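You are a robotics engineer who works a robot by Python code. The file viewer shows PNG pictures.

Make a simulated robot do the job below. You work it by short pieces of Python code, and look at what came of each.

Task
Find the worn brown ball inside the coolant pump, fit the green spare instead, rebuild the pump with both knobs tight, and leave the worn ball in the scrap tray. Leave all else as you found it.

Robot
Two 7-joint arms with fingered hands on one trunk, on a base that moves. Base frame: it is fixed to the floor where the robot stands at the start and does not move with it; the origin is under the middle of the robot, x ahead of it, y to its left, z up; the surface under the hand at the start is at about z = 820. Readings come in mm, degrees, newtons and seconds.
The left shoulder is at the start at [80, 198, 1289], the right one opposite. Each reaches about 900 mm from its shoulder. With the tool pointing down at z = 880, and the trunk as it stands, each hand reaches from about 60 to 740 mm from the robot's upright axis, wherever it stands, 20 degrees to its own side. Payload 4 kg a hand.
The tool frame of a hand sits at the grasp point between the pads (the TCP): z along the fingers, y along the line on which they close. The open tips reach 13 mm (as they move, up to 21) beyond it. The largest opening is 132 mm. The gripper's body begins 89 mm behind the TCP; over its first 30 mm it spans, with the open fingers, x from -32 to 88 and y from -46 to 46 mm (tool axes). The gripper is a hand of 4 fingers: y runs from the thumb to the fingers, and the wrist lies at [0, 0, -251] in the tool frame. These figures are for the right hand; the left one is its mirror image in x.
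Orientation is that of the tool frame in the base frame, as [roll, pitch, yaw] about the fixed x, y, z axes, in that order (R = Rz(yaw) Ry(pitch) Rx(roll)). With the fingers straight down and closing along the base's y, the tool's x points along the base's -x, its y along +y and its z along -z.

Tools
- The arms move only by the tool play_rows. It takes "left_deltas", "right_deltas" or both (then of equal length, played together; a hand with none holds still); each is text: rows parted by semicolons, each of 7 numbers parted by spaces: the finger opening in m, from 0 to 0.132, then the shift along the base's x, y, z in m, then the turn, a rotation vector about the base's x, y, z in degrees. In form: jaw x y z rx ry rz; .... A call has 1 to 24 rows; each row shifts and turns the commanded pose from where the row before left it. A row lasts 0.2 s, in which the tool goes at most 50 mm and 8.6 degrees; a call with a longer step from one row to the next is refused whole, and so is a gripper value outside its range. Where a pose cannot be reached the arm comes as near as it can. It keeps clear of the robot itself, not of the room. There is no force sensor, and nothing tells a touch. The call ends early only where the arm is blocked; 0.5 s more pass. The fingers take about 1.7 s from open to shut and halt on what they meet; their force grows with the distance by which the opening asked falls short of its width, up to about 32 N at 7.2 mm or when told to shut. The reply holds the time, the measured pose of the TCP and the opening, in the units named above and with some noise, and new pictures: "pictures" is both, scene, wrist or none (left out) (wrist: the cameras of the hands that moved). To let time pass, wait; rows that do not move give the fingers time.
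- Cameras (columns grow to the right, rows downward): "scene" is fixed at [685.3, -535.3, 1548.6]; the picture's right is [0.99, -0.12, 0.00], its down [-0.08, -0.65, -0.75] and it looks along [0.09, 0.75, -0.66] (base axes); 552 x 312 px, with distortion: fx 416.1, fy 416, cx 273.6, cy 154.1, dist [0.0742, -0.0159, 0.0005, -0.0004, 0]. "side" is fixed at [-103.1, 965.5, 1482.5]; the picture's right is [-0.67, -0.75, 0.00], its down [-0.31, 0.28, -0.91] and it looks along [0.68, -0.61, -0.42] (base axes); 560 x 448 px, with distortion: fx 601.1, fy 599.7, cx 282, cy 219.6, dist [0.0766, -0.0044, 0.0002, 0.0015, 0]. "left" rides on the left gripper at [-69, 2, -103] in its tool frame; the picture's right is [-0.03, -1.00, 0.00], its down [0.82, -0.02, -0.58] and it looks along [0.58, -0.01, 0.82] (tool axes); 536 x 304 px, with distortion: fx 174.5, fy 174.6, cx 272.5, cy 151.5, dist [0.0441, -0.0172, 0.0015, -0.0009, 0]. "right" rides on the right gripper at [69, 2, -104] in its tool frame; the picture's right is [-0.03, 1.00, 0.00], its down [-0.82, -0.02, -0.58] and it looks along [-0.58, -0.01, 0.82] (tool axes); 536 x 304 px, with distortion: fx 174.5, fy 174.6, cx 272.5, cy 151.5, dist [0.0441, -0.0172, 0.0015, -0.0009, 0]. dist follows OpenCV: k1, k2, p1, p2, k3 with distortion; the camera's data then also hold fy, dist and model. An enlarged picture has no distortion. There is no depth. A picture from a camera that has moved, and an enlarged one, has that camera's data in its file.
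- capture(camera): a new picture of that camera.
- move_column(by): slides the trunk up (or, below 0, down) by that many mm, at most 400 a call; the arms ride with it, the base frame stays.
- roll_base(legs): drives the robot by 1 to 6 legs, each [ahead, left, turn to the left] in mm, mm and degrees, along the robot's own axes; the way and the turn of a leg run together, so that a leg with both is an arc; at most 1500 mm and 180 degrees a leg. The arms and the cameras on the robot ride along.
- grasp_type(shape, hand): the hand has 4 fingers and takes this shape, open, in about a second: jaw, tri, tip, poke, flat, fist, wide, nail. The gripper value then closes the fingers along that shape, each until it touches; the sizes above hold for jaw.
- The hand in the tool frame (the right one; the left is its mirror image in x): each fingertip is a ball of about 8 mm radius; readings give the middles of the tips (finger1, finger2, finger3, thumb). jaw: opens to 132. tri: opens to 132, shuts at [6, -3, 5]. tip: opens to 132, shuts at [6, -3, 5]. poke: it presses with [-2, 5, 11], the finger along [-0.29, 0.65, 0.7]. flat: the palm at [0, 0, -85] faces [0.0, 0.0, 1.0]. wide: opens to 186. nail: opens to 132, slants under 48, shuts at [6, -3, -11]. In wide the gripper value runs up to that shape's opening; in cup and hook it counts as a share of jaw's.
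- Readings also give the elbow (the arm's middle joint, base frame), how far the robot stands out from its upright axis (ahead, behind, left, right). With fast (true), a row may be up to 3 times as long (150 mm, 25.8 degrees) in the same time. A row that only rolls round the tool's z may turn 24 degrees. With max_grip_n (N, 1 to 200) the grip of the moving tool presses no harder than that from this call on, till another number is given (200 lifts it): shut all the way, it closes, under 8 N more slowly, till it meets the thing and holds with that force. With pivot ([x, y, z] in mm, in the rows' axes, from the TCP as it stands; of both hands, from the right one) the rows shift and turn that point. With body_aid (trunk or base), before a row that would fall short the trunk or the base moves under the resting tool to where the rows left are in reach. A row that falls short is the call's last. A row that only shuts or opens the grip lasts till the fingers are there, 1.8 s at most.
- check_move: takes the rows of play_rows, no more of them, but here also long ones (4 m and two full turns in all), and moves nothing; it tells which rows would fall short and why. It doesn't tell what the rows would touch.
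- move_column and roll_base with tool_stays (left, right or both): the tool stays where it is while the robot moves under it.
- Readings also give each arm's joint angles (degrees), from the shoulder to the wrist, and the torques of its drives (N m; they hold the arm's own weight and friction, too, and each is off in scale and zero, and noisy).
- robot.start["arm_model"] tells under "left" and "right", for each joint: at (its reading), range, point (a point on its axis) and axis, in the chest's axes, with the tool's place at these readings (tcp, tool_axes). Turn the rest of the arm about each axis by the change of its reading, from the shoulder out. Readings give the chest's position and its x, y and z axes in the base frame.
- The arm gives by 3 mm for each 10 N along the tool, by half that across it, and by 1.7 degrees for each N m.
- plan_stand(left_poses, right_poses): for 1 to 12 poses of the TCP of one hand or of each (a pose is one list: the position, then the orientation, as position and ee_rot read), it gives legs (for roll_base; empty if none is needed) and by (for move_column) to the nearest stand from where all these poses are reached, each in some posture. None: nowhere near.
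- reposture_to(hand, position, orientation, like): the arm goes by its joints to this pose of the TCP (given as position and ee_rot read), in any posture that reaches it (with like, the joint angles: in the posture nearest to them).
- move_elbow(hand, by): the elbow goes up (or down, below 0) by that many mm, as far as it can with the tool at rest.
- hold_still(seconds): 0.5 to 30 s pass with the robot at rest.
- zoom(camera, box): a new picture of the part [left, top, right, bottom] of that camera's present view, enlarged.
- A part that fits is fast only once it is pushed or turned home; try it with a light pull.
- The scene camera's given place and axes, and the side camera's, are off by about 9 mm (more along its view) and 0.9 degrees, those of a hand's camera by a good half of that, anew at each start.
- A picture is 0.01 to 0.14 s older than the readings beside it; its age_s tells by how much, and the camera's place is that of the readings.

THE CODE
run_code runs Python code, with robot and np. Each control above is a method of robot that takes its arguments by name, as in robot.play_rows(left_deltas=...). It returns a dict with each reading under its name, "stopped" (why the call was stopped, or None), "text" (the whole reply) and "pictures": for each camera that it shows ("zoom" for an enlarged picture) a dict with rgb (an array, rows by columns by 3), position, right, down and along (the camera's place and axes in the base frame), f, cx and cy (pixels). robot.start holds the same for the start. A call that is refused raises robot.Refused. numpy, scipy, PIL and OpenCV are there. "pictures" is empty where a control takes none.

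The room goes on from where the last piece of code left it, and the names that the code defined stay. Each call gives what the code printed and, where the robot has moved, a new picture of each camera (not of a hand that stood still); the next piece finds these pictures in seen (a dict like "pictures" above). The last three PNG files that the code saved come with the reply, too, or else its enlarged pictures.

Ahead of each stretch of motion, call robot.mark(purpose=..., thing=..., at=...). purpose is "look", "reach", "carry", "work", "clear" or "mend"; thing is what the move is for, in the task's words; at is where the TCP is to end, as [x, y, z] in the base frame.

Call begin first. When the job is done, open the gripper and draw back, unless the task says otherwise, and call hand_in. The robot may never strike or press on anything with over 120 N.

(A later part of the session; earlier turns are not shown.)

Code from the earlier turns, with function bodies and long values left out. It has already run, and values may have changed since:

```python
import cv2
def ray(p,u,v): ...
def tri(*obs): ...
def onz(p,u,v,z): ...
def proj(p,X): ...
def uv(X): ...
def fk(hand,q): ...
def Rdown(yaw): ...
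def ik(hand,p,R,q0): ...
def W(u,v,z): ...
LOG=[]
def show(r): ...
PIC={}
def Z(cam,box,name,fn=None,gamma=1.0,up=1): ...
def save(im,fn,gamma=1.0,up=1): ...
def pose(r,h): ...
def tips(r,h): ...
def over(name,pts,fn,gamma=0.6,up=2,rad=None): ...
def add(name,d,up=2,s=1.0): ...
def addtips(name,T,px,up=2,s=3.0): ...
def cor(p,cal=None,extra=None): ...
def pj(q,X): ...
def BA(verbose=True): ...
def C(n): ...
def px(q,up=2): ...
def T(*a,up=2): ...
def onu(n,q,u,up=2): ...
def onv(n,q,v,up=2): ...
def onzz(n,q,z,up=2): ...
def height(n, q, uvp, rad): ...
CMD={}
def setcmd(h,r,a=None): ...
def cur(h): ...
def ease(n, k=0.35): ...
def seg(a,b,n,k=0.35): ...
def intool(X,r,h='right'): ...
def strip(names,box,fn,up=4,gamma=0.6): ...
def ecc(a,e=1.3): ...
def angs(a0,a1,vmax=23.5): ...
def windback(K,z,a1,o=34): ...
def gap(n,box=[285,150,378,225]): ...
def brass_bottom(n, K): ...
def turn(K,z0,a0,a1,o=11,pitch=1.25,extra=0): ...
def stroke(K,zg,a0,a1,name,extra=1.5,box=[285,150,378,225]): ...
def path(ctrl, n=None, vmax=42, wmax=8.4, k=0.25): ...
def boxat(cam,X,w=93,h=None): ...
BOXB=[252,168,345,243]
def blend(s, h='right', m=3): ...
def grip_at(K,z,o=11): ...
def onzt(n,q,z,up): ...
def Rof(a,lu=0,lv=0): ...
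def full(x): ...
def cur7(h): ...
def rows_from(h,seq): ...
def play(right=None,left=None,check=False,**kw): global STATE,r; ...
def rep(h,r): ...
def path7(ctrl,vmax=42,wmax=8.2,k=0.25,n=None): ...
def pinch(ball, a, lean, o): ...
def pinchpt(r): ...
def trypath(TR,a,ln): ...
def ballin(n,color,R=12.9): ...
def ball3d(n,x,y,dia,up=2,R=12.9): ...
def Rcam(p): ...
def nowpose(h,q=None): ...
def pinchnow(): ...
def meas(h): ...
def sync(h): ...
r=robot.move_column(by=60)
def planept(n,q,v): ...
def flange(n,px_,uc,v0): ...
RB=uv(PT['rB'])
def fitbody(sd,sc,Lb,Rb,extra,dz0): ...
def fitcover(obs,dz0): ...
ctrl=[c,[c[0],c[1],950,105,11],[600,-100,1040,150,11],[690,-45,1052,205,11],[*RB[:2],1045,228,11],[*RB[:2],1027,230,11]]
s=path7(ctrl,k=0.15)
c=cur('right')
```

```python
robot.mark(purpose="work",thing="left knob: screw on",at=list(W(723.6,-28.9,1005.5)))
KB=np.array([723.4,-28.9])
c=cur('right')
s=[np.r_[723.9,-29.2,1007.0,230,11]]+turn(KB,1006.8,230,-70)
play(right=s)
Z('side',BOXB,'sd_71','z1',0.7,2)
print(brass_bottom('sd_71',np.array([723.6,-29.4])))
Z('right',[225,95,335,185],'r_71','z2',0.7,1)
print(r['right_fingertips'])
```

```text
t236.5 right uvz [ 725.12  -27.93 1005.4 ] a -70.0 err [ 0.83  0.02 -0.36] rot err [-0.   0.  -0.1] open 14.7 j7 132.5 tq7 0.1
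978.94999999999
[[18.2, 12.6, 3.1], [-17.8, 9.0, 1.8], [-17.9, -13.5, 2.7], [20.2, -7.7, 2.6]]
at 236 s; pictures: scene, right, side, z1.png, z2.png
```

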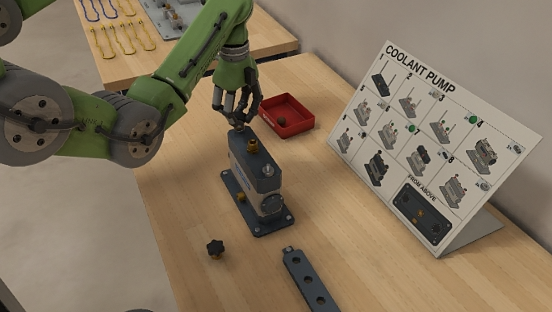

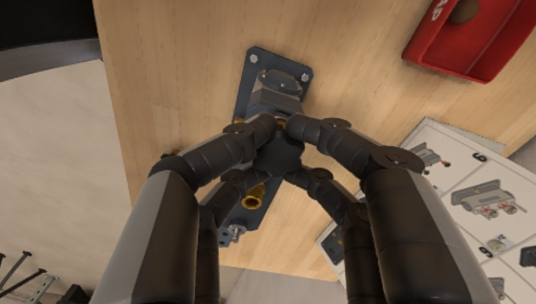

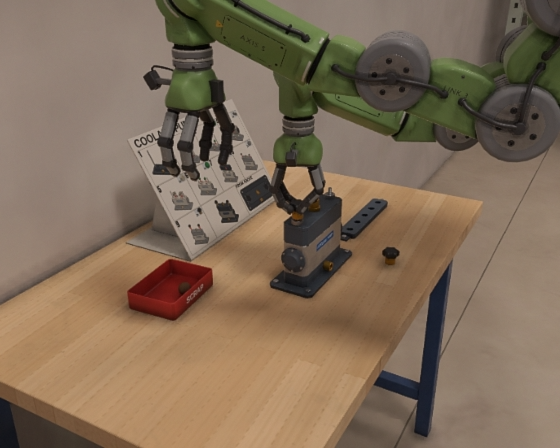

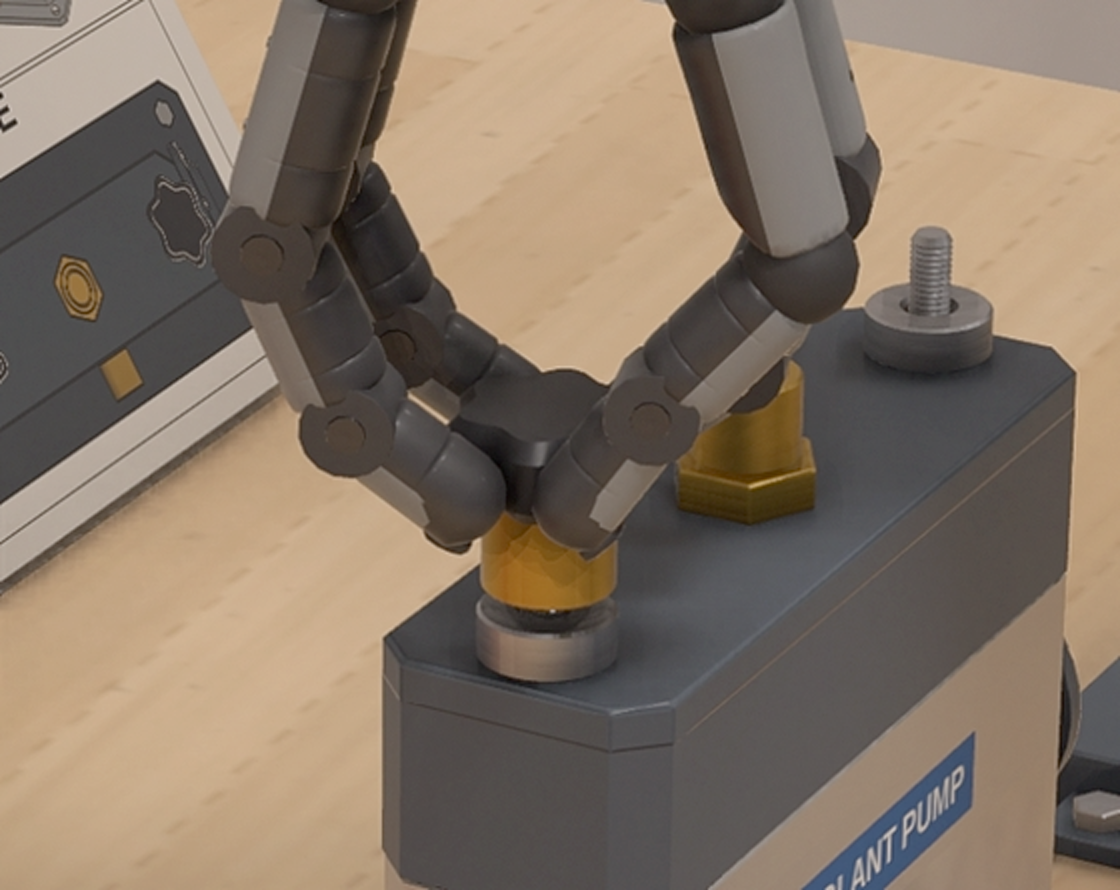

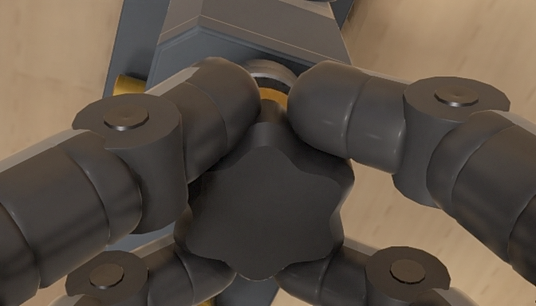

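```python
KB=np.array([723.4,-28.8])
zb=978.95
z=1005.2+(zb-975.6)
play(right=windback(KB+ecc(230),z,230))
Z('side',BOXB,'sd_72')
print('open',brass_bottom('sd_72',np.array([723.6,-29.4])))
Z('right',[225,95,335,185],'r_72','z3',0.7,1)
grip_at(KB+ecc(230),z)
print(r['right_fingertips'])
play(right=blend(turn(KB,z,230,-70)))
Z('side',BOXB,'sd_73','z1',0.7,1)
print(brass_bottom('sd_73',np.array([723.6,-29.4])))
Z('right',[225,95,335,185],'r_73','z2',0.7,1)
print(r['right_fingertips'])
```

```text
t240.8 right uvz [ 725.75  -30.06 1007.3 ] a 230.0 err [ 1.08 -0.97 -1.25] rot err [ 0.01 -0.14  0.1 ] open 26.3 j7 -154.2 tq7 0.08
open 978.94999999999
t242.0 right uvz [ 724.99  -27.99 1005.9 ] a 230.0 err [ 0.32  1.1  -2.65] rot err [-0.16  0.27  0.1 ] open 17.2 j7 -154.0 tq7 0.03
[[18.6, 12.0, 3.0], [-18.1, 14.4, 4.2], [-18.5, -15.5, 3.8], [19.3, -12.8, 4.0]]
t246.0 right uvz [ 724.29  -28.17 1005.7 ] a -70.0 err [ 0.01 -0.32 -1.81] rot err [-0.2   0.25 -0.1 ] open 15.8 j7 132.0 tq7 0.05
977.949999999991
[[18.0, 10.9, 3.0], [-17.3, 13.4, 3.6], [-18.5, -15.5, 3.8], [19.7, -11.0, 3.2]]
at 246 s; pictures: scene, side, z3.png, z1.png, z2.png
```

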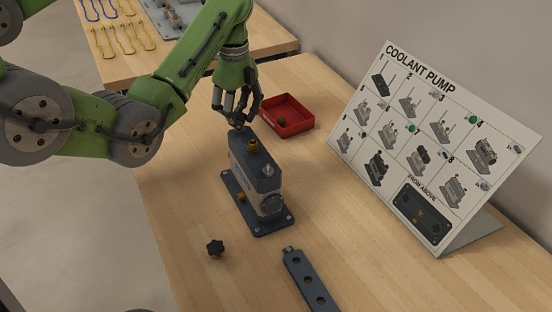

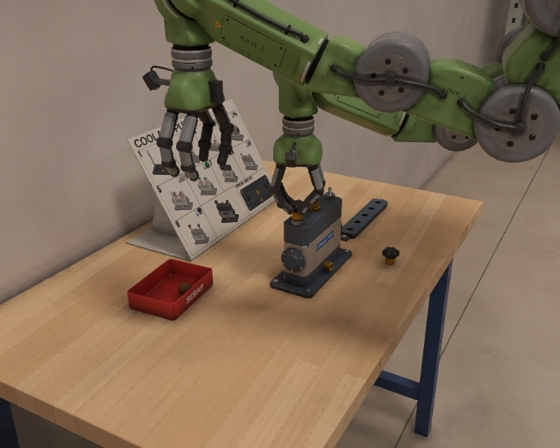

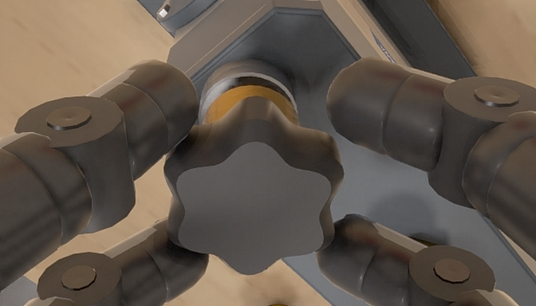

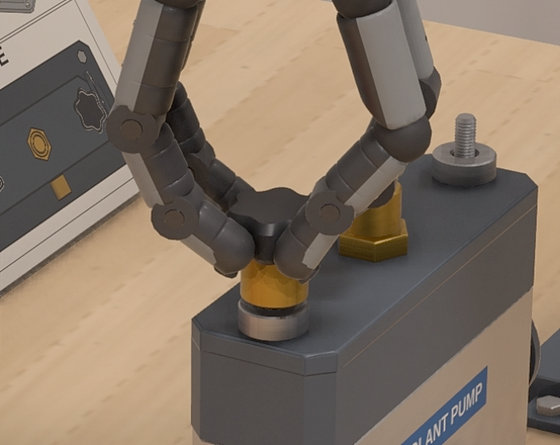

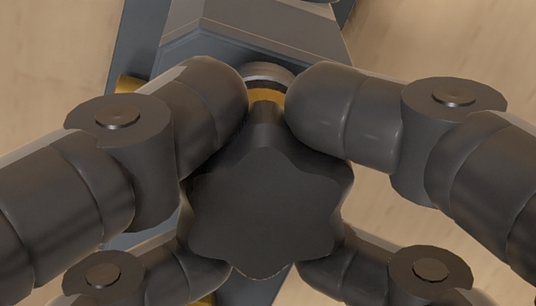

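```python
def stroke(K,zb,a0,a1,tag,box,R,dzg=1005.2):
    z=dzg+(zb-975.6)
    play(right=windback(K+ecc(a0),z,a0))
    grip_at(K+ecc(a0),z)
    print(r['right_fingertips'])
    play(right=blend(turn(K,z,a0,a1)))
    Z('side',box,'sd_'+tag,'z1',0.7,1)
    b=brass_bottom('sd_'+tag,R);print('brass',b)
    Z('right',[225,95,335,185],'r_'+tag,'z2',0.7,1)
    print(r['right_fingertips'],r['right_joint torques'])
    return b
RBuv=np.array([723.6,-29.4])
zb=stroke(KB,977.95,230,-70,'74',BOXB,RBuv)
```

```text
t250.1 right uvz [ 723.93  -29.21 1006.7 ] a 230.0 err [-0.74 -0.12 -0.85] rot err [-0.1   0.35  0.5 ] open 26.3 j7 -155.1 tq7 -0.01
t252.1 right uvz [ 723.84  -28.86 1006.4 ] a 230.0 err [-0.83  0.23 -1.15] rot err [-0.18  0.41  0.1 ] open 16.6 j7 -154.7 tq7 0.06
[[17.9, 11.5, 3.9], [-17.7, 12.8, 3.7], [-18.1, -13.7, 3.9], [20.2, -12.6, 3.3]]
t255.3 right uvz [ 725.97  -28.23 1005.  ] a -70.0 err [ 1.68 -0.38 -1.51] rot err [-0.29  0.22 -0.1 ] open 15.8 j7 131.0 tq7 -0.01
brass 976.8999999999919
[[18.1, 12.0, 2.6], [-18.2, 12.2, 2.7], [-18.1, -13.7, 3.9], [20.4, -10.9, 3.7]] [-1.3, 21.13, 15.27, 9.59, 0.72, 0.17, -0.01]
at 255 s; pictures: scene, side, z1.png, z2.png
```

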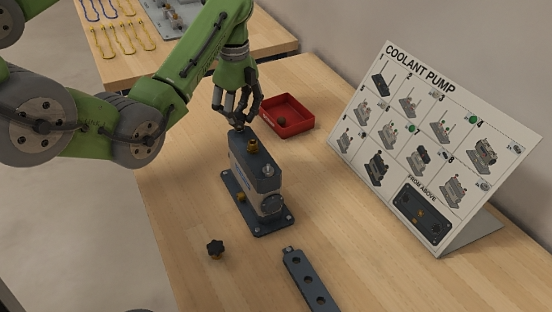

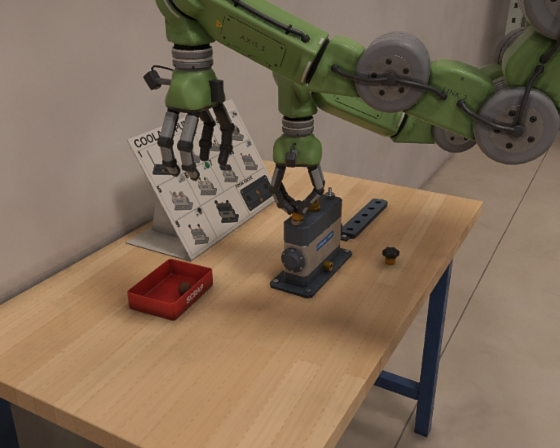

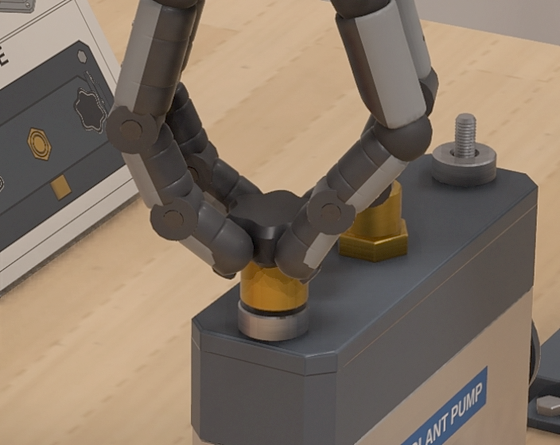

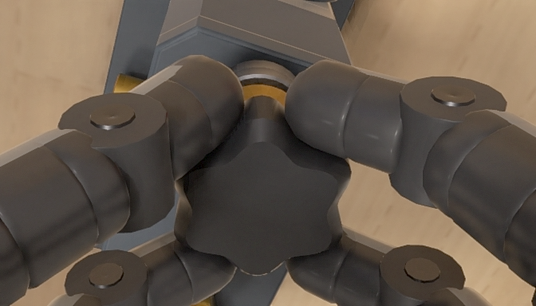

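```python
zb=stroke(KB,976.9,230,-70,'75',BOXB,RBuv)
```

```text
t260.1 right uvz [ 725.4   -28.35 1005.7 ] a 230.0 err [ 0.73  0.75 -0.8 ] rot err [-0.09  0.21  0.1 ] open 27.3 j7 -154.4 tq7 0.08
t261.8 right uvz [ 723.31  -28.25 1004.6 ] a 230.0 err [-1.86  0.88 -1.71] rot err [-0.33  0.54 -0.  ] open 16.8 j7 -154.4 tq7 0.06
[[18.7, 11.5, 3.1], [-17.7, 13.2, 4.3], [-17.8, -14.4, 3.6], [20.2, -12.7, 2.6]]
t265.1 right uvz [ 723.86  -27.28 1004.1 ] a -70.0 err [-0.42  0.57 -1.36] rot err [-0.13  0.06 -0.3 ] open 16.1 j7 131.9 tq7 0.07
brass 975.7999999999929
[[18.7, 11.5, 3.1], [-17.7, 12.9, 4.3], [-17.8, -14.4, 3.6], [19.9, -10.3, 3.4]] [0.74, 20.64, 15.43, 9.89, -0.09, -0.5, 0.07]
at 265 s; pictures: scene, side, z1.png, z2.png
```

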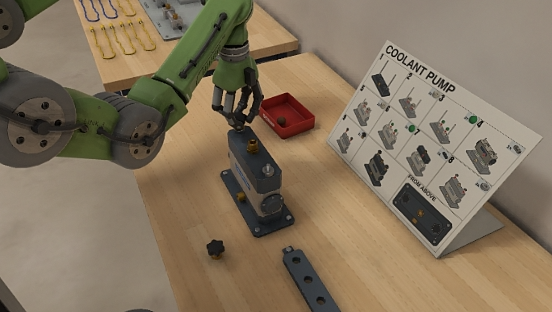

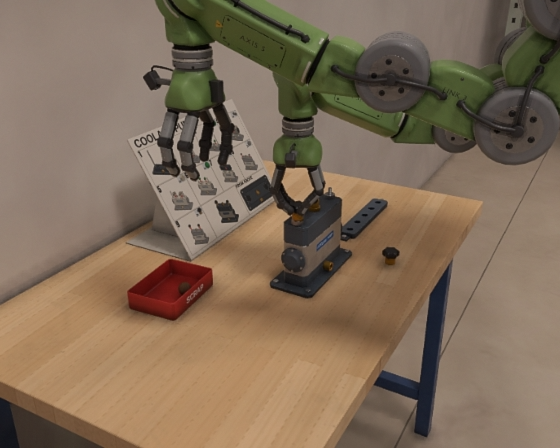

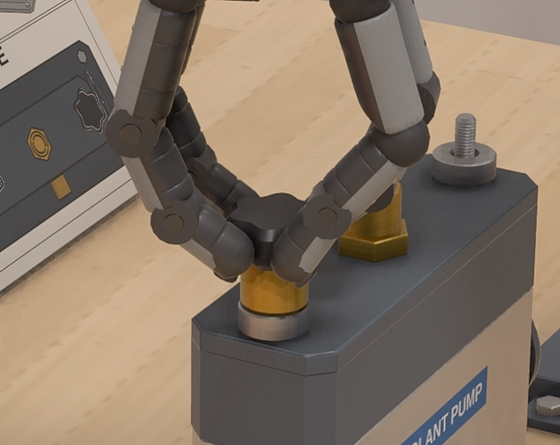

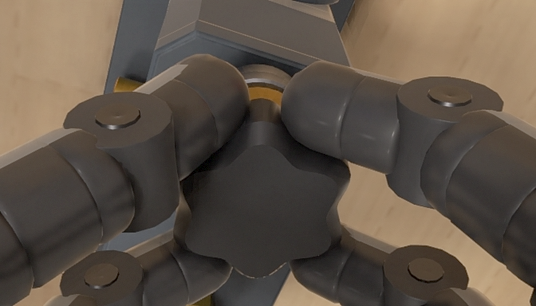

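```python
for i,(a,kw,rr) in enumerate(LOG):
    if 'right_deltas' in a:
        rows=[[float(x) for x in q.split()] for q in a['right_deltas'].split(';') if q.strip()]
        rz=sum(q[6] for q in rows)
        print(i,round(rr['time'],1),len(rows),'rz',round(rz),'o',rows[-1][0],kw,'open',rr['right_opening'],'yaw',rr['right_ee_rot'][2],'z',rr['right_position'][2],'j7',rr['right_joint angles'][6],'tq7',rr['right_joint torques'][6])
```

```text
0 8.9 14 rz -91 o 0.055 {} open 54.8 yaw 109.2 z 1046.0 j7 121.8 tq7 0.07
1 11.9 6 rz 0 o 0.0 {'max_grip_n': 200} open 14.5 yaw 109.2 z 1007.8 j7 132.2 tq7 0.05
2 13.8 6 rz 45 o 0.0 {} open 0.0 yaw 154.0 z 1011.6 j7 94.7 tq7 0.03
3 15.9 3 rz 0 o 0.044 {} open 43.9 yaw 154.1 z 1004.1 j7 95.3 tq7 0.04
4 17.4 2 rz 0 o 0.0 {'max_grip_n': 15} open 16.0 yaw 154.1 z 1003.5 j7 95.4 tq7 0.08
5 19.4 7 rz 120 o 0.0 {} open 3.9 yaw -85.9 z 1001.9 j7 -15.5 tq7 -0.04
6 23.1 11 rz -170 o 0.036 {'max_grip_n': 200} open 36.5 yaw 103.9 z 1005.1 j7 138.4 tq7 0.01
7 25.4 5 rz 40 o 0.011 {} open 21.0 yaw 143.9 z 1003.6 j7 102.9 tq7 -0.02
8 27.3 7 rz 130 o 0.011 {} open 20.6 yaw -85.7 z 1003.8 j7 -15.9 tq7 0.01
9 29.1 7 rz 135 o 0.011 {} open 20.6 yaw 49.2 z 1004.3 j7 -147.7 tq7 0.02
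10 34.2 16 rz -300 o 0.011 {} open 17.3 yaw 109.1 z 1006.7 j7 132.4 tq7 0.03
11 37.6 14 rz 300 o 0.011 {} open 17.2 yaw 49.4 z 1007.9 j7 -149.5 tq7 -0.03
12 42.9 16 rz -300 o 0.011 {} open 20.4 yaw 109.1 z 1006.7 j7 131.4 tq7 -0.04
13 46.2 14 rz 300 o 0.011 {} open 20.2 yaw 49.1 z 1007.5 j7 -149.3 tq7 0.05
14 51.5 16 rz -300 o 0.011 {} open 18.9 yaw 109.0 z 1008.5 j7 131.9 tq7 0.0
15 54.9 14 rz 300 o 0.011 {} open 18.1 yaw 49.0 z 1009.8 j7 -150.5 tq7 0.05
16 60.2 16 rz -300 o 0.011 {} open 17.8 yaw 109.2 z 1008.5 j7 133.2 tq7 0.0
17 64.1 14 rz 300 o 0.011 {} open 17.4 yaw 48.8 z 1011.1 j7 -149.3 tq7 -0.03
18 65.5 5 rz 0 o 0.011 {} open 17.5 yaw 48.9 z 1044.1 j7 -155.3 tq7 0.01
19 69.7 19 rz -120 o 0.011 {} open 17.6 yaw -70.9 z 852.1 j7 -25.1 tq7 0.07
20 70.6 2 rz 0 o 0.011 {} open 17.6 yaw -70.9 z 848.9 j7 -24.8 tq7 -0.02
21 71.8 2 rz 0 o 0.038 {} open 37.4 yaw -70.7 z 847.7 j7 -24.5 tq7 0.03
22 76.5 21 rz -150 o 0.044 {} open 41.5 yaw 139.2 z 1039.7 j7 111.1 tq7 0.03
23 79.3 5 rz 0 o 0.011 {} open 18.2 yaw 139.4 z 1003.5 j7 119.7 tq7 0.07
24 80.9 6 rz 70 o 0.011 {} open 9.4 yaw -150.9 z 1001.8 j7 54.8 tq7 -0.04
25 82.5 5 rz 90 o 0.011 {} open 12.5 yaw -60.7 z 1004.8 j7 -28.6 tq7 -0.07
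26 84.4 7 rz 125 o 0.011 {} open 12.0 yaw 64.5 z 1004.1 j7 -146.5 tq7 -0.03
27 88.5 15 rz -300 o 0.028 {} open 26.2 yaw 124.2 z 1009.2 j7 130.3 tq7 0.07
28 90.3 2 rz 0 o 0.011 {} open 16.7 yaw 124.4 z 1005.2 j7 131.5 tq7 0.01
29 93.6 14 rz 300 o 0.011 {} open 15.9 yaw 64.1 z 1006.2 j7 -147.8 tq7 0.03
30 98.5 15 rz -300 o 0.028 {} open 28.2 yaw 124.0 z 1005.9 j7 130.5 tq7 -0.05
31 100.3 2 rz 0 o 0.011 {} open 17.4 yaw 124.0 z 1006.8 j7 130.3 tq7 0.07
32 103.6 14 rz 300 o 0.011 {} open 16.4 yaw 64.4 z 1007.1 j7 -148.9 tq7 -0.01
33 108.3 15 rz -300 o 0.028 {} open 28.9 yaw 124.4 z 1007.2 j7 128.8 tq7 0.07
34 110.1 2 rz 0 o 0.011 {} open 17.8 yaw 124.0 z 1007.9 j7 129.4 tq7 0.06
35 113.4 14 rz 300 o 0.011 {} open 17.2 yaw 64.4 z 1008.6 j7 -149.6 tq7 -0.03
36 117.5 15 rz -300 o 0.028 {} open 26.4 yaw 123.8 z 1011.8 j7 127.5 tq7 0.09
37 119.2 2 rz 0 o 0.011 {} open 15.9 yaw 123.9 z 1008.4 j7 128.5 tq7 0.03
38 122.7 15 rz 310 o 0.011 {} open 15.7 yaw 74.2 z 1012.0 j7 -159.5 tq7 0.07
39 128.2 22 rz -145 o 0.011 {} open 15.7 yaw -71.2 z 854.6 j7 -9.1 tq7 0.04
40 129.7 2 rz 0 o 0.011 {} open 15.7 yaw -71.2 z 849.3 j7 -8.0 tq7 0.07
41 131.4 2 rz 0 o 0.038 {} open 37.3 yaw -71.2 z 847.2 j7 -8.0 tq7 -0.03
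42 133.9 10 rz 0 o 0.084 {} open 83.2 yaw -71.3 z 984.6 j7 -32.4 tq7 0.08
43 136.0 5 rz 0 o 0.044 {'max_grip_n': 200} open 46.3 yaw -70.7 z 948.4 j7 -28.3 tq7 0.04
44 137.1 3 rz 0 o 0.044 {} open 45.1 yaw -70.8 z 956.0 j7 -30.0 tq7 0.03
45 138.6 4 rz 0 o 0.036 {} open 44.1 yaw -70.7 z 967.1 j7 -32.0 tq7 0.0
46 140.6 7 rz 0 o 0.036 {} open 44.1 yaw -70.8 z 1014.9 j7 -40.3 tq7 0.05
47 145.2 20 rz 0 o 0.036 {} open 44.1 yaw -70.8 z 859.4 j7 -55.4 tq7 0.04
48 146.0 3 rz 0 o 0.036 {} open 44.1 yaw -70.7 z 849.8 j7 -54.2 tq7 0.07
49 147.8 2 rz 0 o 0.078 {} open 76.1 yaw -70.7 z 847.3 j7 -53.9 tq7 0.0
50 151.8 14 rz 0 o 0.084 {} open 81.5 yaw -70.7 z 943.5 j7 -25.9 tq7 0.05
51 153.1 4 rz 0 o 0.07 {} open 70.0 yaw -70.7 z 913.6 j7 -21.8 tq7 0.06
52 154.1 2 rz 0 o 0.036 {} open 50.6 yaw -70.8 z 911.3 j7 -21.7 tq7 0.02
53 155.7 5 rz 0 o 0.036 {} open 46.4 yaw -70.8 z 928.5 j7 -24.8 tq7 0.07
54 158.1 10 rz 0 o 0.036 {} open 46.4 yaw -70.7 z 1041.1 j7 -48.0 tq7 0.06
55 163.0 19 rz 0 o 0.036 {} open 46.6 yaw -70.7 z 901.2 j7 -77.6 tq7 0.06
70 196.3 21 rz 0 o 0.036 {} open 46.6 yaw -70.7 z 1060.0 j7 -46.6 tq7 0.0
71 197.7 5 rz 0 o 0.036 {} open 46.6 yaw -70.8 z 1040.4 j7 -41.4 tq7 0.05
72 200.0 10 rz 0 o 0.036 {} open 46.6 yaw -70.8 z 933.6 j7 -21.4 tq7 0.0
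73 201.7 6 rz 0 o 0.036 {} open 45.5 yaw -70.7 z 914.2 j7 -18.4 tq7 -0.01
74 202.6 2 rz 0 o 0.08 {} open 55.3 yaw -70.7 z 914.1 j7 -18.4 tq7 -0.01
75 206.6 14 rz 0 o 0.08 {} open 80.5 yaw -70.7 z 883.1 j7 -56.8 tq7 0.06
76 207.7 4 rz 0 o 0.068 {} open 67.9 yaw -70.8 z 847.6 j7 -53.6 tq7 0.09
77 209.3 1 rz 0 o 0.036 {} open 49.6 yaw -70.7 z 847.2 j7 -53.6 tq7 0.07
78 211.2 4 rz 0 o 0.036 {} open 49.6 yaw -70.7 z 866.5 j7 -56.1 tq7 0.06
79 216.0 18 rz 0 o 0.036 {} open 49.8 yaw -70.8 z 1027.9 j7 -42.8 tq7 0.01
80 217.2 5 rz 0 o 0.036 {} open 49.4 yaw -70.7 z 1008.9 j7 -38.9 tq7 0.09
81 218.5 4 rz 0 o 0.036 {} open 49.3 yaw -70.8 z 978.9 j7 -33.9 tq7 -0.03
82 220.2 7 rz 0 o 0.036 {} open 45.8 yaw -70.8 z 952.6 j7 -28.2 tq7 -0.08
83 221.1 2 rz 0 o 0.078 {} open 52.7 yaw -70.7 z 950.8 j7 -28.1 tq7 0.04
84 223.6 9 rz 0 o 0.042 {} open 41.2 yaw -70.8 z 881.2 j7 -12.6 tq7 0.02
85 224.9 4 rz -1 o 0.03 {} open 27.7 yaw -72.0 z 848.7 j7 -7.2 tq7 0.08
86 226.0 2 rz 0 o 0.011 {} open 16.4 yaw -72.0 z 850.1 j7 -7.4 tq7 0.05
87 227.1 3 rz 0 o 0.011 {} open 16.3 yaw -72.0 z 870.3 j7 -10.8 tq7 -0.02
88 231.7 20 rz 141 o 0.011 {} open 14.3 yaw 69.0 z 1025.0 j7 -156.4 tq7 0.07
89 233.0 4 rz 0 o 0.011 {} open 14.2 yaw 68.9 z 1009.2 j7 -154.3 tq7 -0.03
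90 236.5 15 rz -300 o 0.011 {} open 14.7 yaw 128.9 z 1005.4 j7 132.5 tq7 0.1
91 240.8 15 rz 300 o 0.028 {} open 26.3 yaw 69.1 z 1007.3 j7 -154.2 tq7 0.08
92 242.0 2 rz 0 o 0.011 {} open 17.2 yaw 69.1 z 1005.9 j7 -154.0 tq7 0.03
93 246.0 14 rz -300 o 0.011 {} open 15.8 yaw 128.9 z 1005.7 j7 132.0 tq7 0.05
94 250.1 15 rz 300 o 0.028 {} open 26.3 yaw 69.5 z 1006.7 j7 -155.1 tq7 -0.01
95 252.1 2 rz 0 o 0.011 {} open 16.6 yaw 69.1 z 1006.4 j7 -154.7 tq7 0.06
96 255.3 14 rz -300 o 0.011 {} open 15.8 yaw 128.9 z 1005.0 j7 131.0 tq7 -0.01
97 260.1 15 rz 300 o 0.028 {} open 27.3 yaw 69.1 z 1005.7 j7 -154.4 tq7 0.08
98 261.8 1 rz 0 o 0.011 {} open 16.8 yaw 69.0 z 1004.6 j7 -154.4 tq7 0.06
99 265.1 14 rz -300 o 0.011 {} open 16.1 yaw 128.7 z 1004.1 j7 131.9 tq7 0.07
at 265 s; pictures: none, as the robot has not moved
```

```python
z=1005.6
play(right=windback(KB+ecc(110),z,110))
Z('right',[225,95,335,185],'r_76','z3',0.7,1)
grip_at(KB+ecc(110),z)
print(r['right_fingertips'])
def slowturn(K,z0,a0,a1,o=11,step=12):
    return [np.r_[K+ecc(a),z0+1.25*(a-a0)/360,a,o] for a in angs(a0,a1,step)]
play(right=blend(slowturn(KB,z,110,50,step=18)))
Z('side',BOXB,'sd_77','z1',0.7,1)
print('brass',brass_bottom('sd_77',RBuv))
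Z('right',[225,95,335,185],'r_77','z2',0.7,1)
print(r['right_fingertips'],r['right_joint torques'])
```

```text
t268.8 right uvz [ 723.41  -30.09 1006.  ] a 110.0 err [ 0.9  -0.34  0.4 ] rot err [-0.19 -0.07  0.1 ] open 26.3 j7 -41.3 tq7 0.04
t270.8 right uvz [ 722.07  -29.09 1004.7 ] a 110.0 err [-0.45  0.66 -0.9 ] rot err [-0.28 -0.1   0.1 ] open 17.3 j7 -40.9 tq7 0.12
[[17.8, 11.5, 4.3], [-18.7, 11.1, 3.3], [-18.0, -13.6, 4.7], [20.6, -14.1, 3.6]]
t272.3 right uvz [ 723.27  -26.86 1003.  ] a 50.0 err [ 1.14  1.65 -2.39] rot err [-0.21 -0.09  0.  ] open 16.5 j7 15.9 tq7 0.05
brass 975.649999999993
[[17.8, 11.5, 4.3], [-18.7, 11.1, 3.3], [-18.0, -13.6, 4.7], [20.2, -13.2, 2.4]] [-1.02, 15.97, 14.19, 8.31, 0.16, 1.18, 0.05]
at 272 s; pictures: scene, right, side, z3.png, z1.png, z2.png
```

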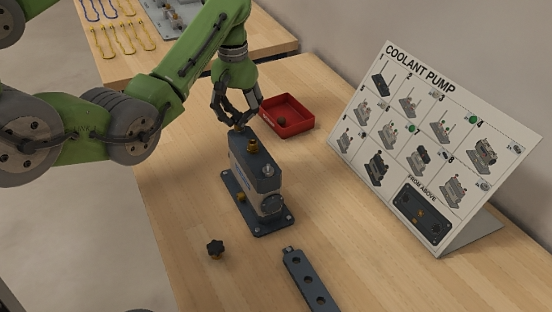

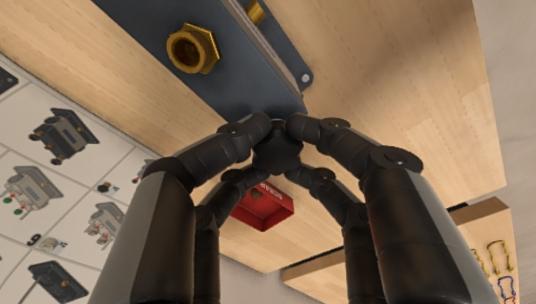

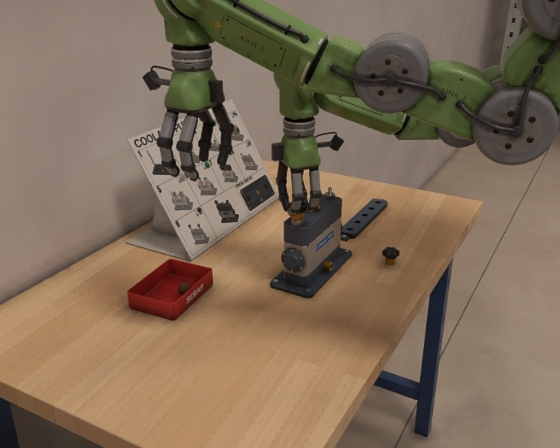

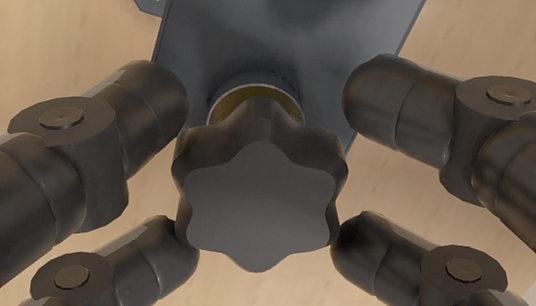

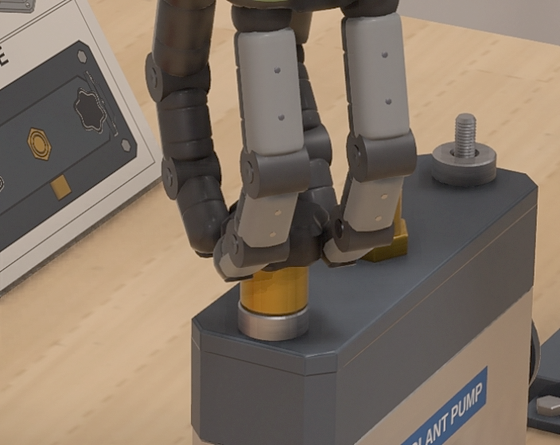

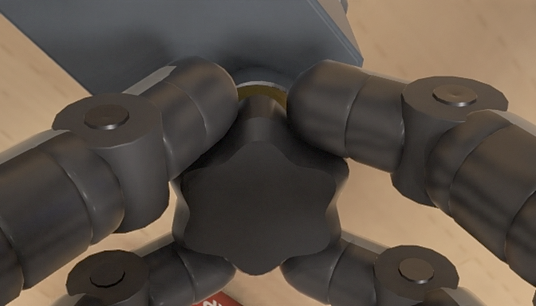

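```python
c=cur('right')
s=slowturn(KB,c[2],50,0,step=14)
for i,x in enumerate(s): x[2]+=1.0*(i+1)/len(s)
play(right=blend(s))
Z('side',BOXB,'sd_78','z1',0.7,1)
print('brass',brass_bottom('sd_78',RBuv))
Z('right',[225,95,335,185],'r_78','z2',0.7,1)
print(r['right_fingertips'],r['right_joint torques'])
```

```text
t273.7 right uvz [ 723.99  -27.54 1003.9 ] a 0.0 err [ 1.18  0.11 -2.32] rot err [-0.4 -0.1 -0. ] open 16.5 j7 63.6 tq7 0.05
brass 975.4999999999932
[[17.8, 11.5, 4.3], [-18.7, 11.1, 3.3], [-17.8, -13.2, 4.0], [19.5, -11.7, 2.9]] [-1.58, 17.42, 14.45, 8.84, 0.55, 1.12, 0.05]
at 274 s; pictures: scene, right, side, z1.png, z2.png
```

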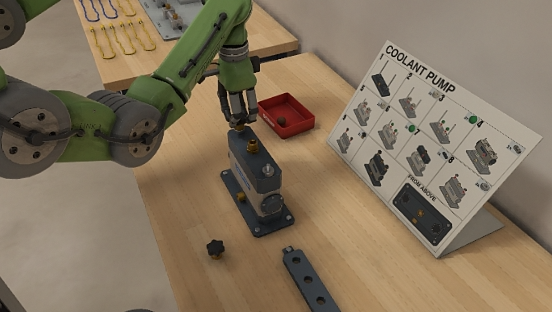

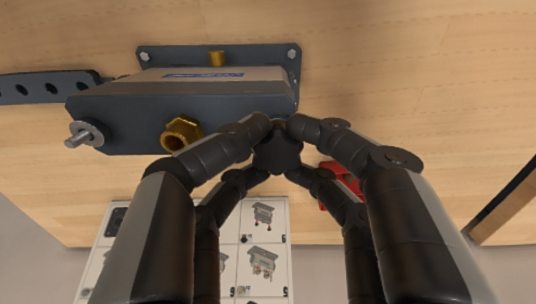

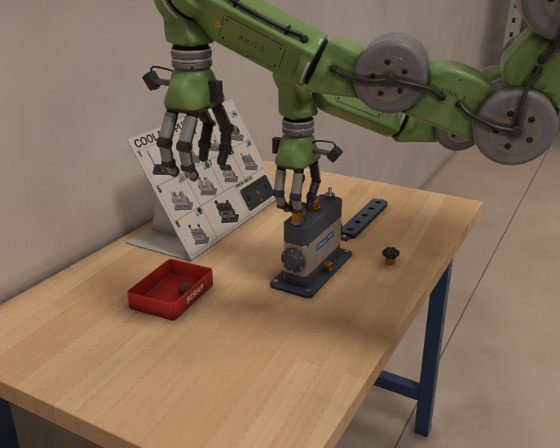

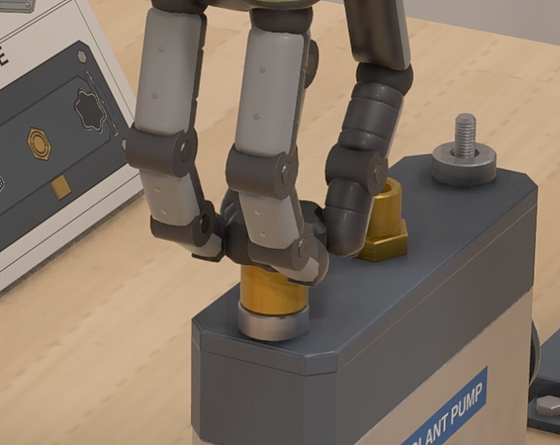

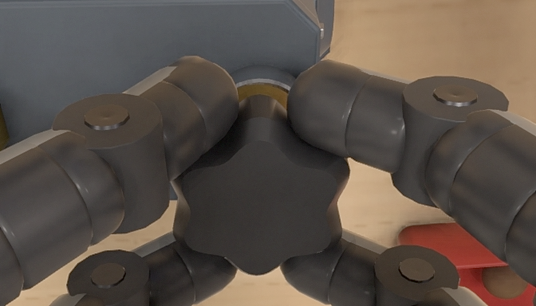

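```python
c=cur('right')
s=slowturn(KB,c[2],0,-50,step=14)
play(right=blend(s))
Z('side',BOXB,'sd_79','z1',0.7,1)
print('brass',brass_bottom('sd_79',RBuv))
Z('right',[225,95,335,185],'r_79','z2',0.7,1)
print(r['right_fingertips'],r['right_joint torques'])
```

```text
t275.0 right uvz [ 724.26  -27.95 1004.2 ] a -50.0 err [ 0.36 -0.35 -1.84] rot err [-0.2   0.09 -0.  ] open 16.6 j7 111.8 tq7 0.07
brass 975.2499999999934
[[17.8, 11.5, 4.3], [-18.7, 11.1, 3.3], [-17.8, -13.2, 4.0], [19.5, -11.7, 2.9]] [-2.48, 18.02, 13.37, 8.2, 1.1, 1.21, 0.07]
at 275 s; pictures: scene, right, side, z1.png, z2.png
```

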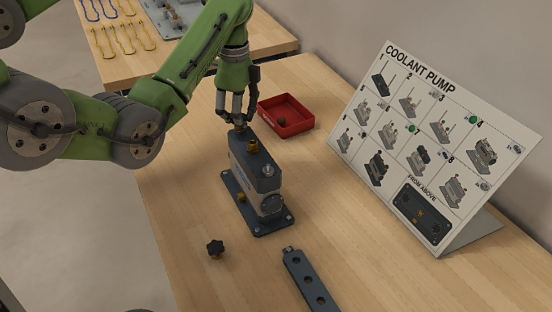

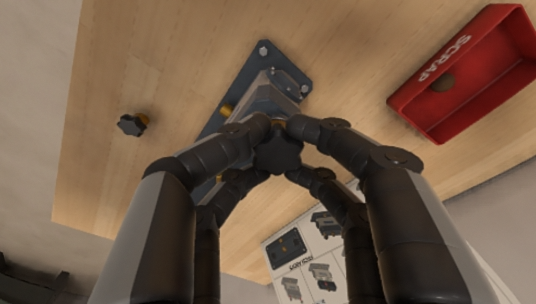

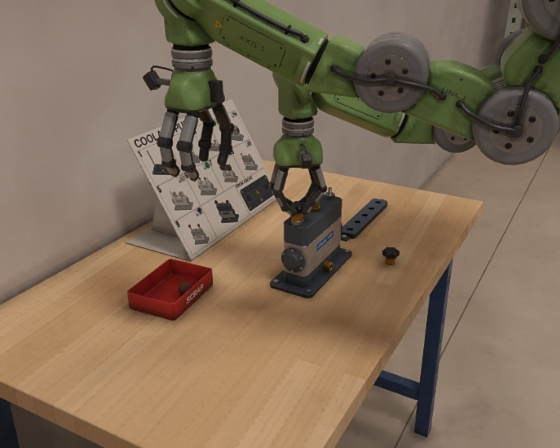

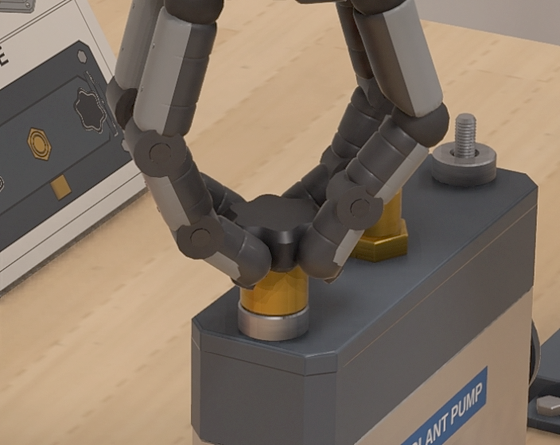

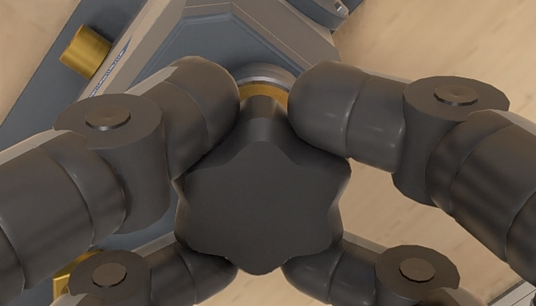

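```python
c=cur('right')
s=slowturn(KB,c[2],-50,-95,step=14)
play(right=blend(s))
Z('side',BOXB,'sd_80','z1',0.7,1)
print('brass',brass_bottom('sd_80',RBuv))
Z('right',[225,95,335,185],'r_80','z2',0.7,1)
print(r['right_fingertips'],r['right_joint torques'])
print([k for k in PIC if k.startswith('sd_')])
```

```text
t276.4 right uvz [ 724.83  -28.47 1003.5 ] a -95.0 err [ 0.22 -0.15 -2.39] rot err [-0.3   0.03  0.  ] open 16.4 j7 155.6 tq7 0.08
brass 975.0999999999935
[[17.8, 11.5, 4.3], [-18.7, 11.1, 3.3], [-17.8, -13.2, 4.0], [19.5, -11.7, 2.9]] [-1.99, 19.67, 14.63, 9.15, 0.81, 0.92, 0.08]
['sd_top0', 'sd_bot0', 'sd_tipL0', 'sd_tipR0', 'sd_1', 'sd_2', 'sd_3', 'sd_4', 'sd_5', 'sd_6', 'sd_7', 'sd_8', 'sd_9', 'sd_10', 'sd_11', 'sd_12', 'sd_13', 'sd_15', 'sd_16', 'sd_18', 'sd_19', 'sd_20', 'sd_21', 'sd_23', 'sd_24', 'sd_25', 'sd_26', 'sd_27', 'sd_top1', 'sd_29', 'sd_31', 'sd_32', 'sd_33', 'sd_34', 'sd_37', 'sd_38', 'sd_41a', 'sd_41', 'sd_41b', 'sd_42', 'sd_43', 'sd_45', 'sd_46', 'sd_47', 'sd_48', 'sd_48b', 'sd_50', 'sd_51', 'sd_52', 'sd_53', 'sd_54', 'sd_55', 'sd_56', 'sd_57', 'sd_58', 'sd_61', 'sd_62', 'sd_63', 'sd_64', 'sd_kn', 'sd_65', 'sd_66', 'sd_67', 'sd_70', 'sd_71', 'sd_72', 'sd_73', 'sd_74', 'sd_75', 'sd_77', 'sd_78', 'sd_79', 'sd_80']
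at 276 s; pictures: scene, right, side, z1.png, z2.png
```

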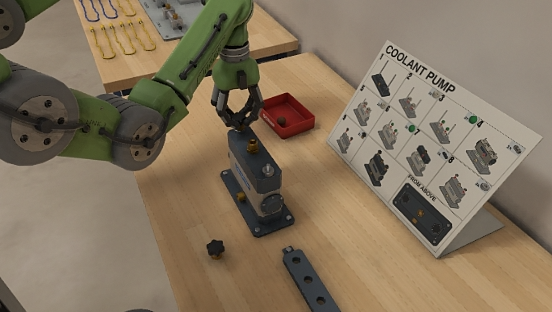

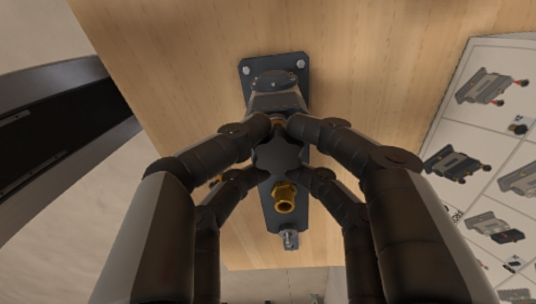

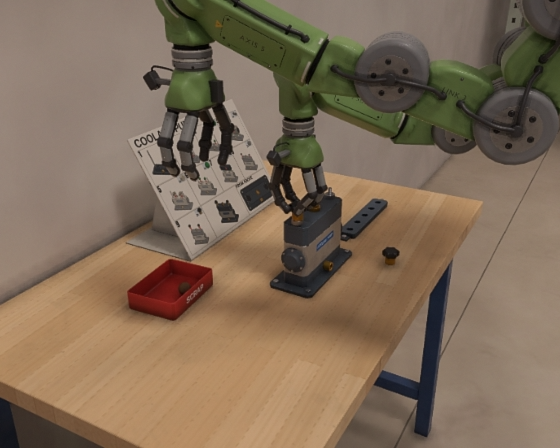

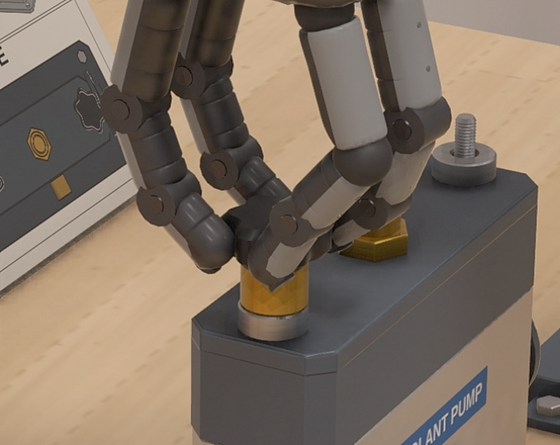

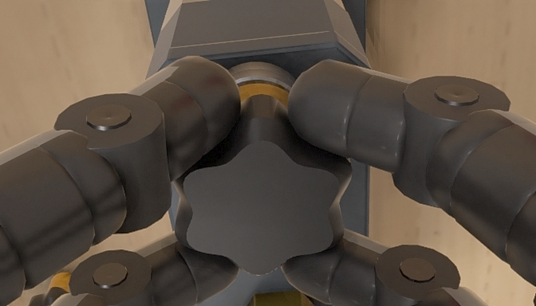

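```python
for n in ['sd_top0','sd_16','sd_18','sd_19','sd_20','sd_21','sd_23','sd_24','sd_25','sd_26','sd_27']:
    try: print(n,PIC[n]['rgb'].shape,round(PIC[n]['state']['time'],1),round(brass_bottom(n,RBuv),2))
    except Exception as e: print(n,e)
def rect(n,K,w=26,z0=962,z1=1012,s=12):
    q=C(n);o=q['position'];c=W(*K,0);d=(o-c);d[2]=0;d/=np.linalg.norm(d);t=np.array([-d[1],d[0],0])
    xs=np.arange(-w,w,1/s);zs=np.arange(z1,z0,-1/s)
    P=c[None,None]+11.1*d+xs[None,:,None]*t+zs[:,None,None]*np.array([0,0,1.])
    rel=P-o;x=rel@q['right'];y=rel@q['down'];zz=rel@q['along']
    u=(q['f']*x/zz+q['cx']).astype(np.float32);v=(q['f']*y/zz+q['cy']).astype(np.float32)
    return cv2.remap(PIC[n]['rgb'],u,v,cv2.INTER_CUBIC)
save(np.concatenate([rect(n,RBuv,w=18) for n in['sd_top0','sd_75','sd_79','sd_80']],1),'z1',0.6,1)
```

```text
sd_top0 (445, 560, 3) 4.1 975.2
sd_16 (445, 560, 3) 69.7 968.0
sd_18 (445, 560, 3) 76.5 968.0
sd_19 (445, 560, 3) 80.9 975.3
sd_20 (445, 560, 3) 82.5 975.4
sd_21 (445, 560, 3) 84.4 975.95
sd_23 (445, 560, 3) 93.6 977.05
sd_24 (445, 560, 3) 103.6 978.05
sd_25 (445, 560, 3) 113.4 979.1
sd_26 (445, 560, 3) 122.7 983.35
sd_27 (445, 560, 3) 129.7 968.0
at 276 s; pictures: z1.png
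```

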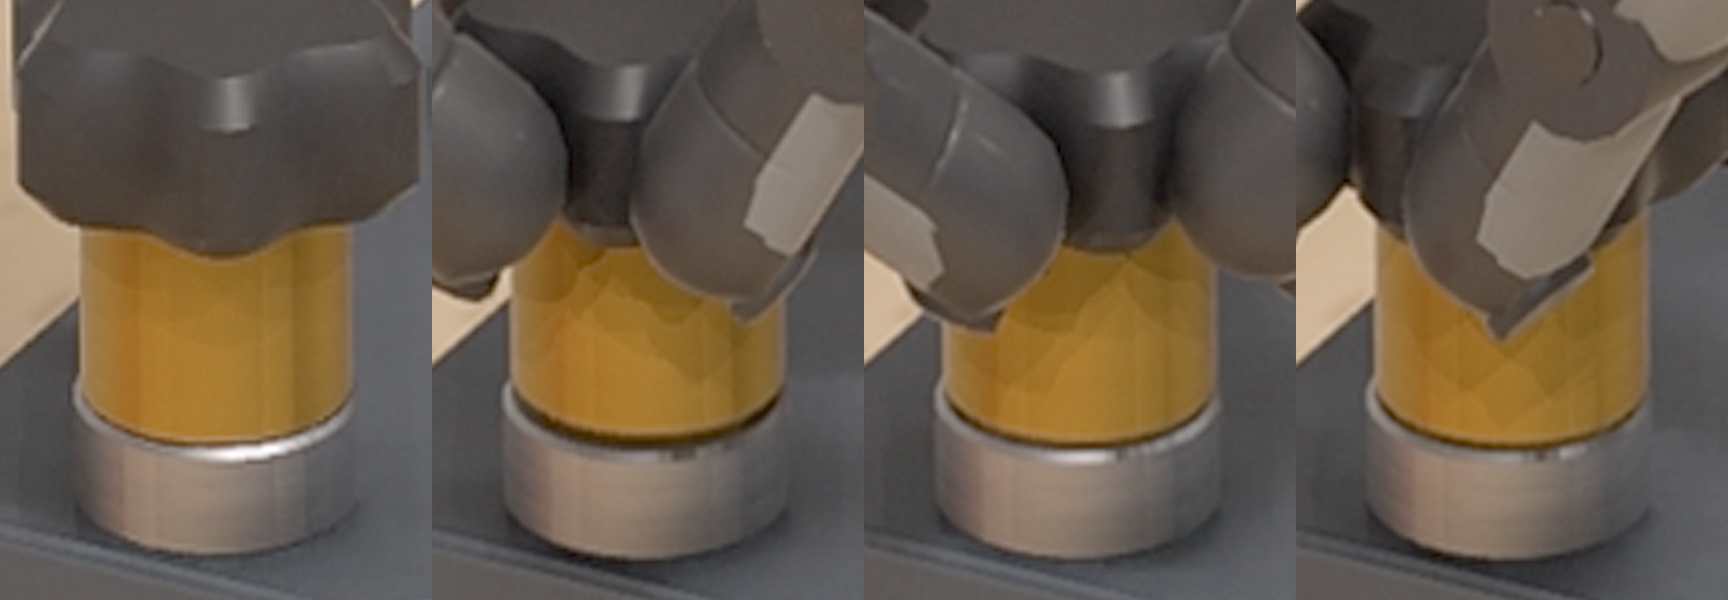

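```python
z=1005.2
play(right=windback(KB+ecc(25),z,25))
Z('right',[225,95,335,185],'r_81','z3',0.7,1)
grip_at(KB+ecc(25),z)
print(r['right_fingertips'])
play(right=blend(slowturn(KB,z,25,-15,step=10)))
Z('side',BOXB,'sd_82','z1',0.7,1)
print('brass',brass_bottom('sd_82',RBuv))
Z('right',[225,95,335,185],'r_82','z2',0.7,1)
print(r['right_fingertips'],r['right_joint torques'])
```

```text
t279.8 right uvz [ 721.62  -29.14 1003.9 ] a 25.0 err [-0.75 -1.14 -1.3 ] rot err [-0.27 -0.13 -0.1 ] open 28.0 j7 39.9 tq7 0.06
t280.9 right uvz [ 723.23  -27.27 1004.7 ] a 25.0 err [ 0.86  0.73 -0.5 ] rot err [-0.41 -0.08 -0.1 ] open 19.2 j7 40.2 tq7 -0.01
[[17.7, 11.8, 2.9], [-18.3, 13.2, 3.9], [-17.9, -16.4, 3.9], [18.9, -15.3, 3.4]]
t282.4 right uvz [ 725.62  -25.88 1002.5 ] a -15.0 err [ 2.49  1.64 -2.56] rot err [-0.41  0.01  0.1 ] open 5.4 j7 78.5 tq7 0.01
brass 975.0499999999936
[[17.7, 5.6, 3.1], [-17.7, 6.8, 3.2], [-18.0, -8.8, 4.5], [20.3, -6.5, 3.0]] [-1.08, 15.42, 12.61, 7.49, 0.61, 0.76, 0.01]
at 282 s; pictures: scene, right, side, z3.png, z1.png, z2.png
```

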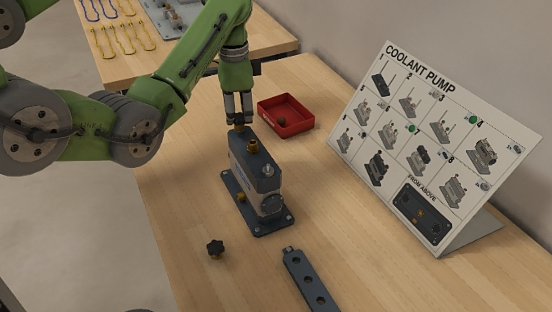

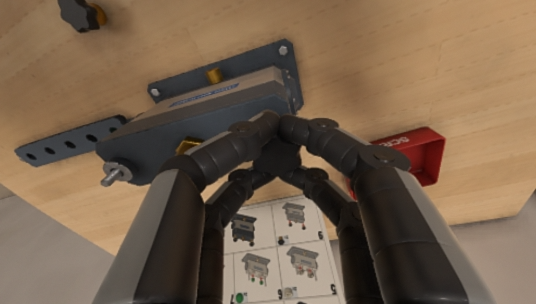

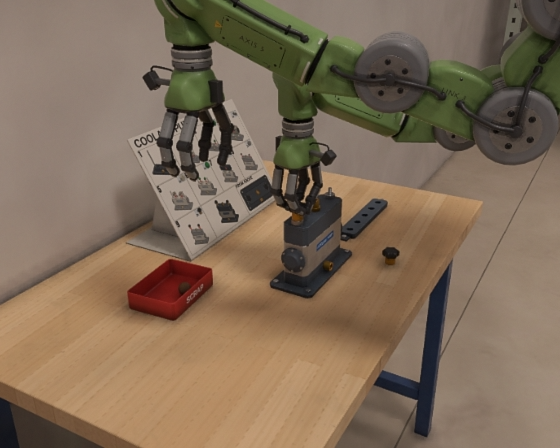

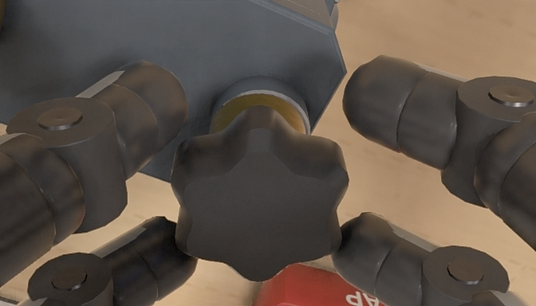

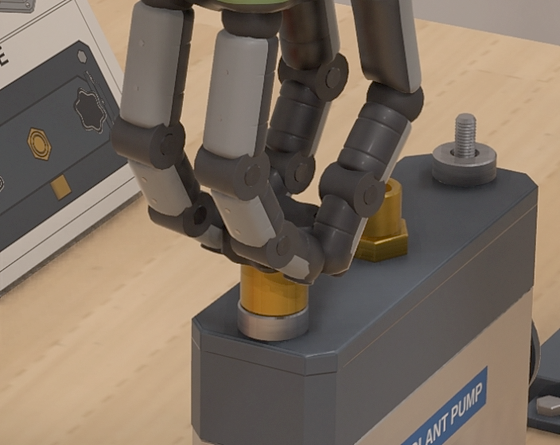

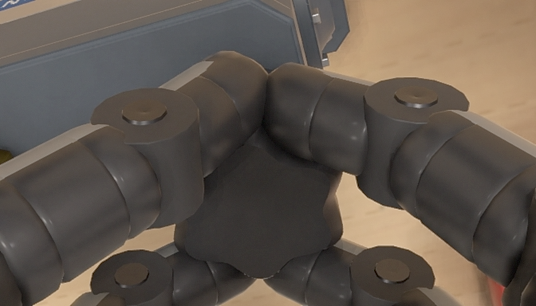

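```python
Z('side',[275,185,325,228],'sd_83','z1',0.6,2)
Z('scene',[215,95,270,140],'sc_83','z2',0.6,2)
save(np.concatenate([PIC[n]['rgb'] for n in['r_80','r_82']],0),'z3',0.45,2)
```

```text
at 282 s; pictures: z1.png, z2.png, z3.png
```

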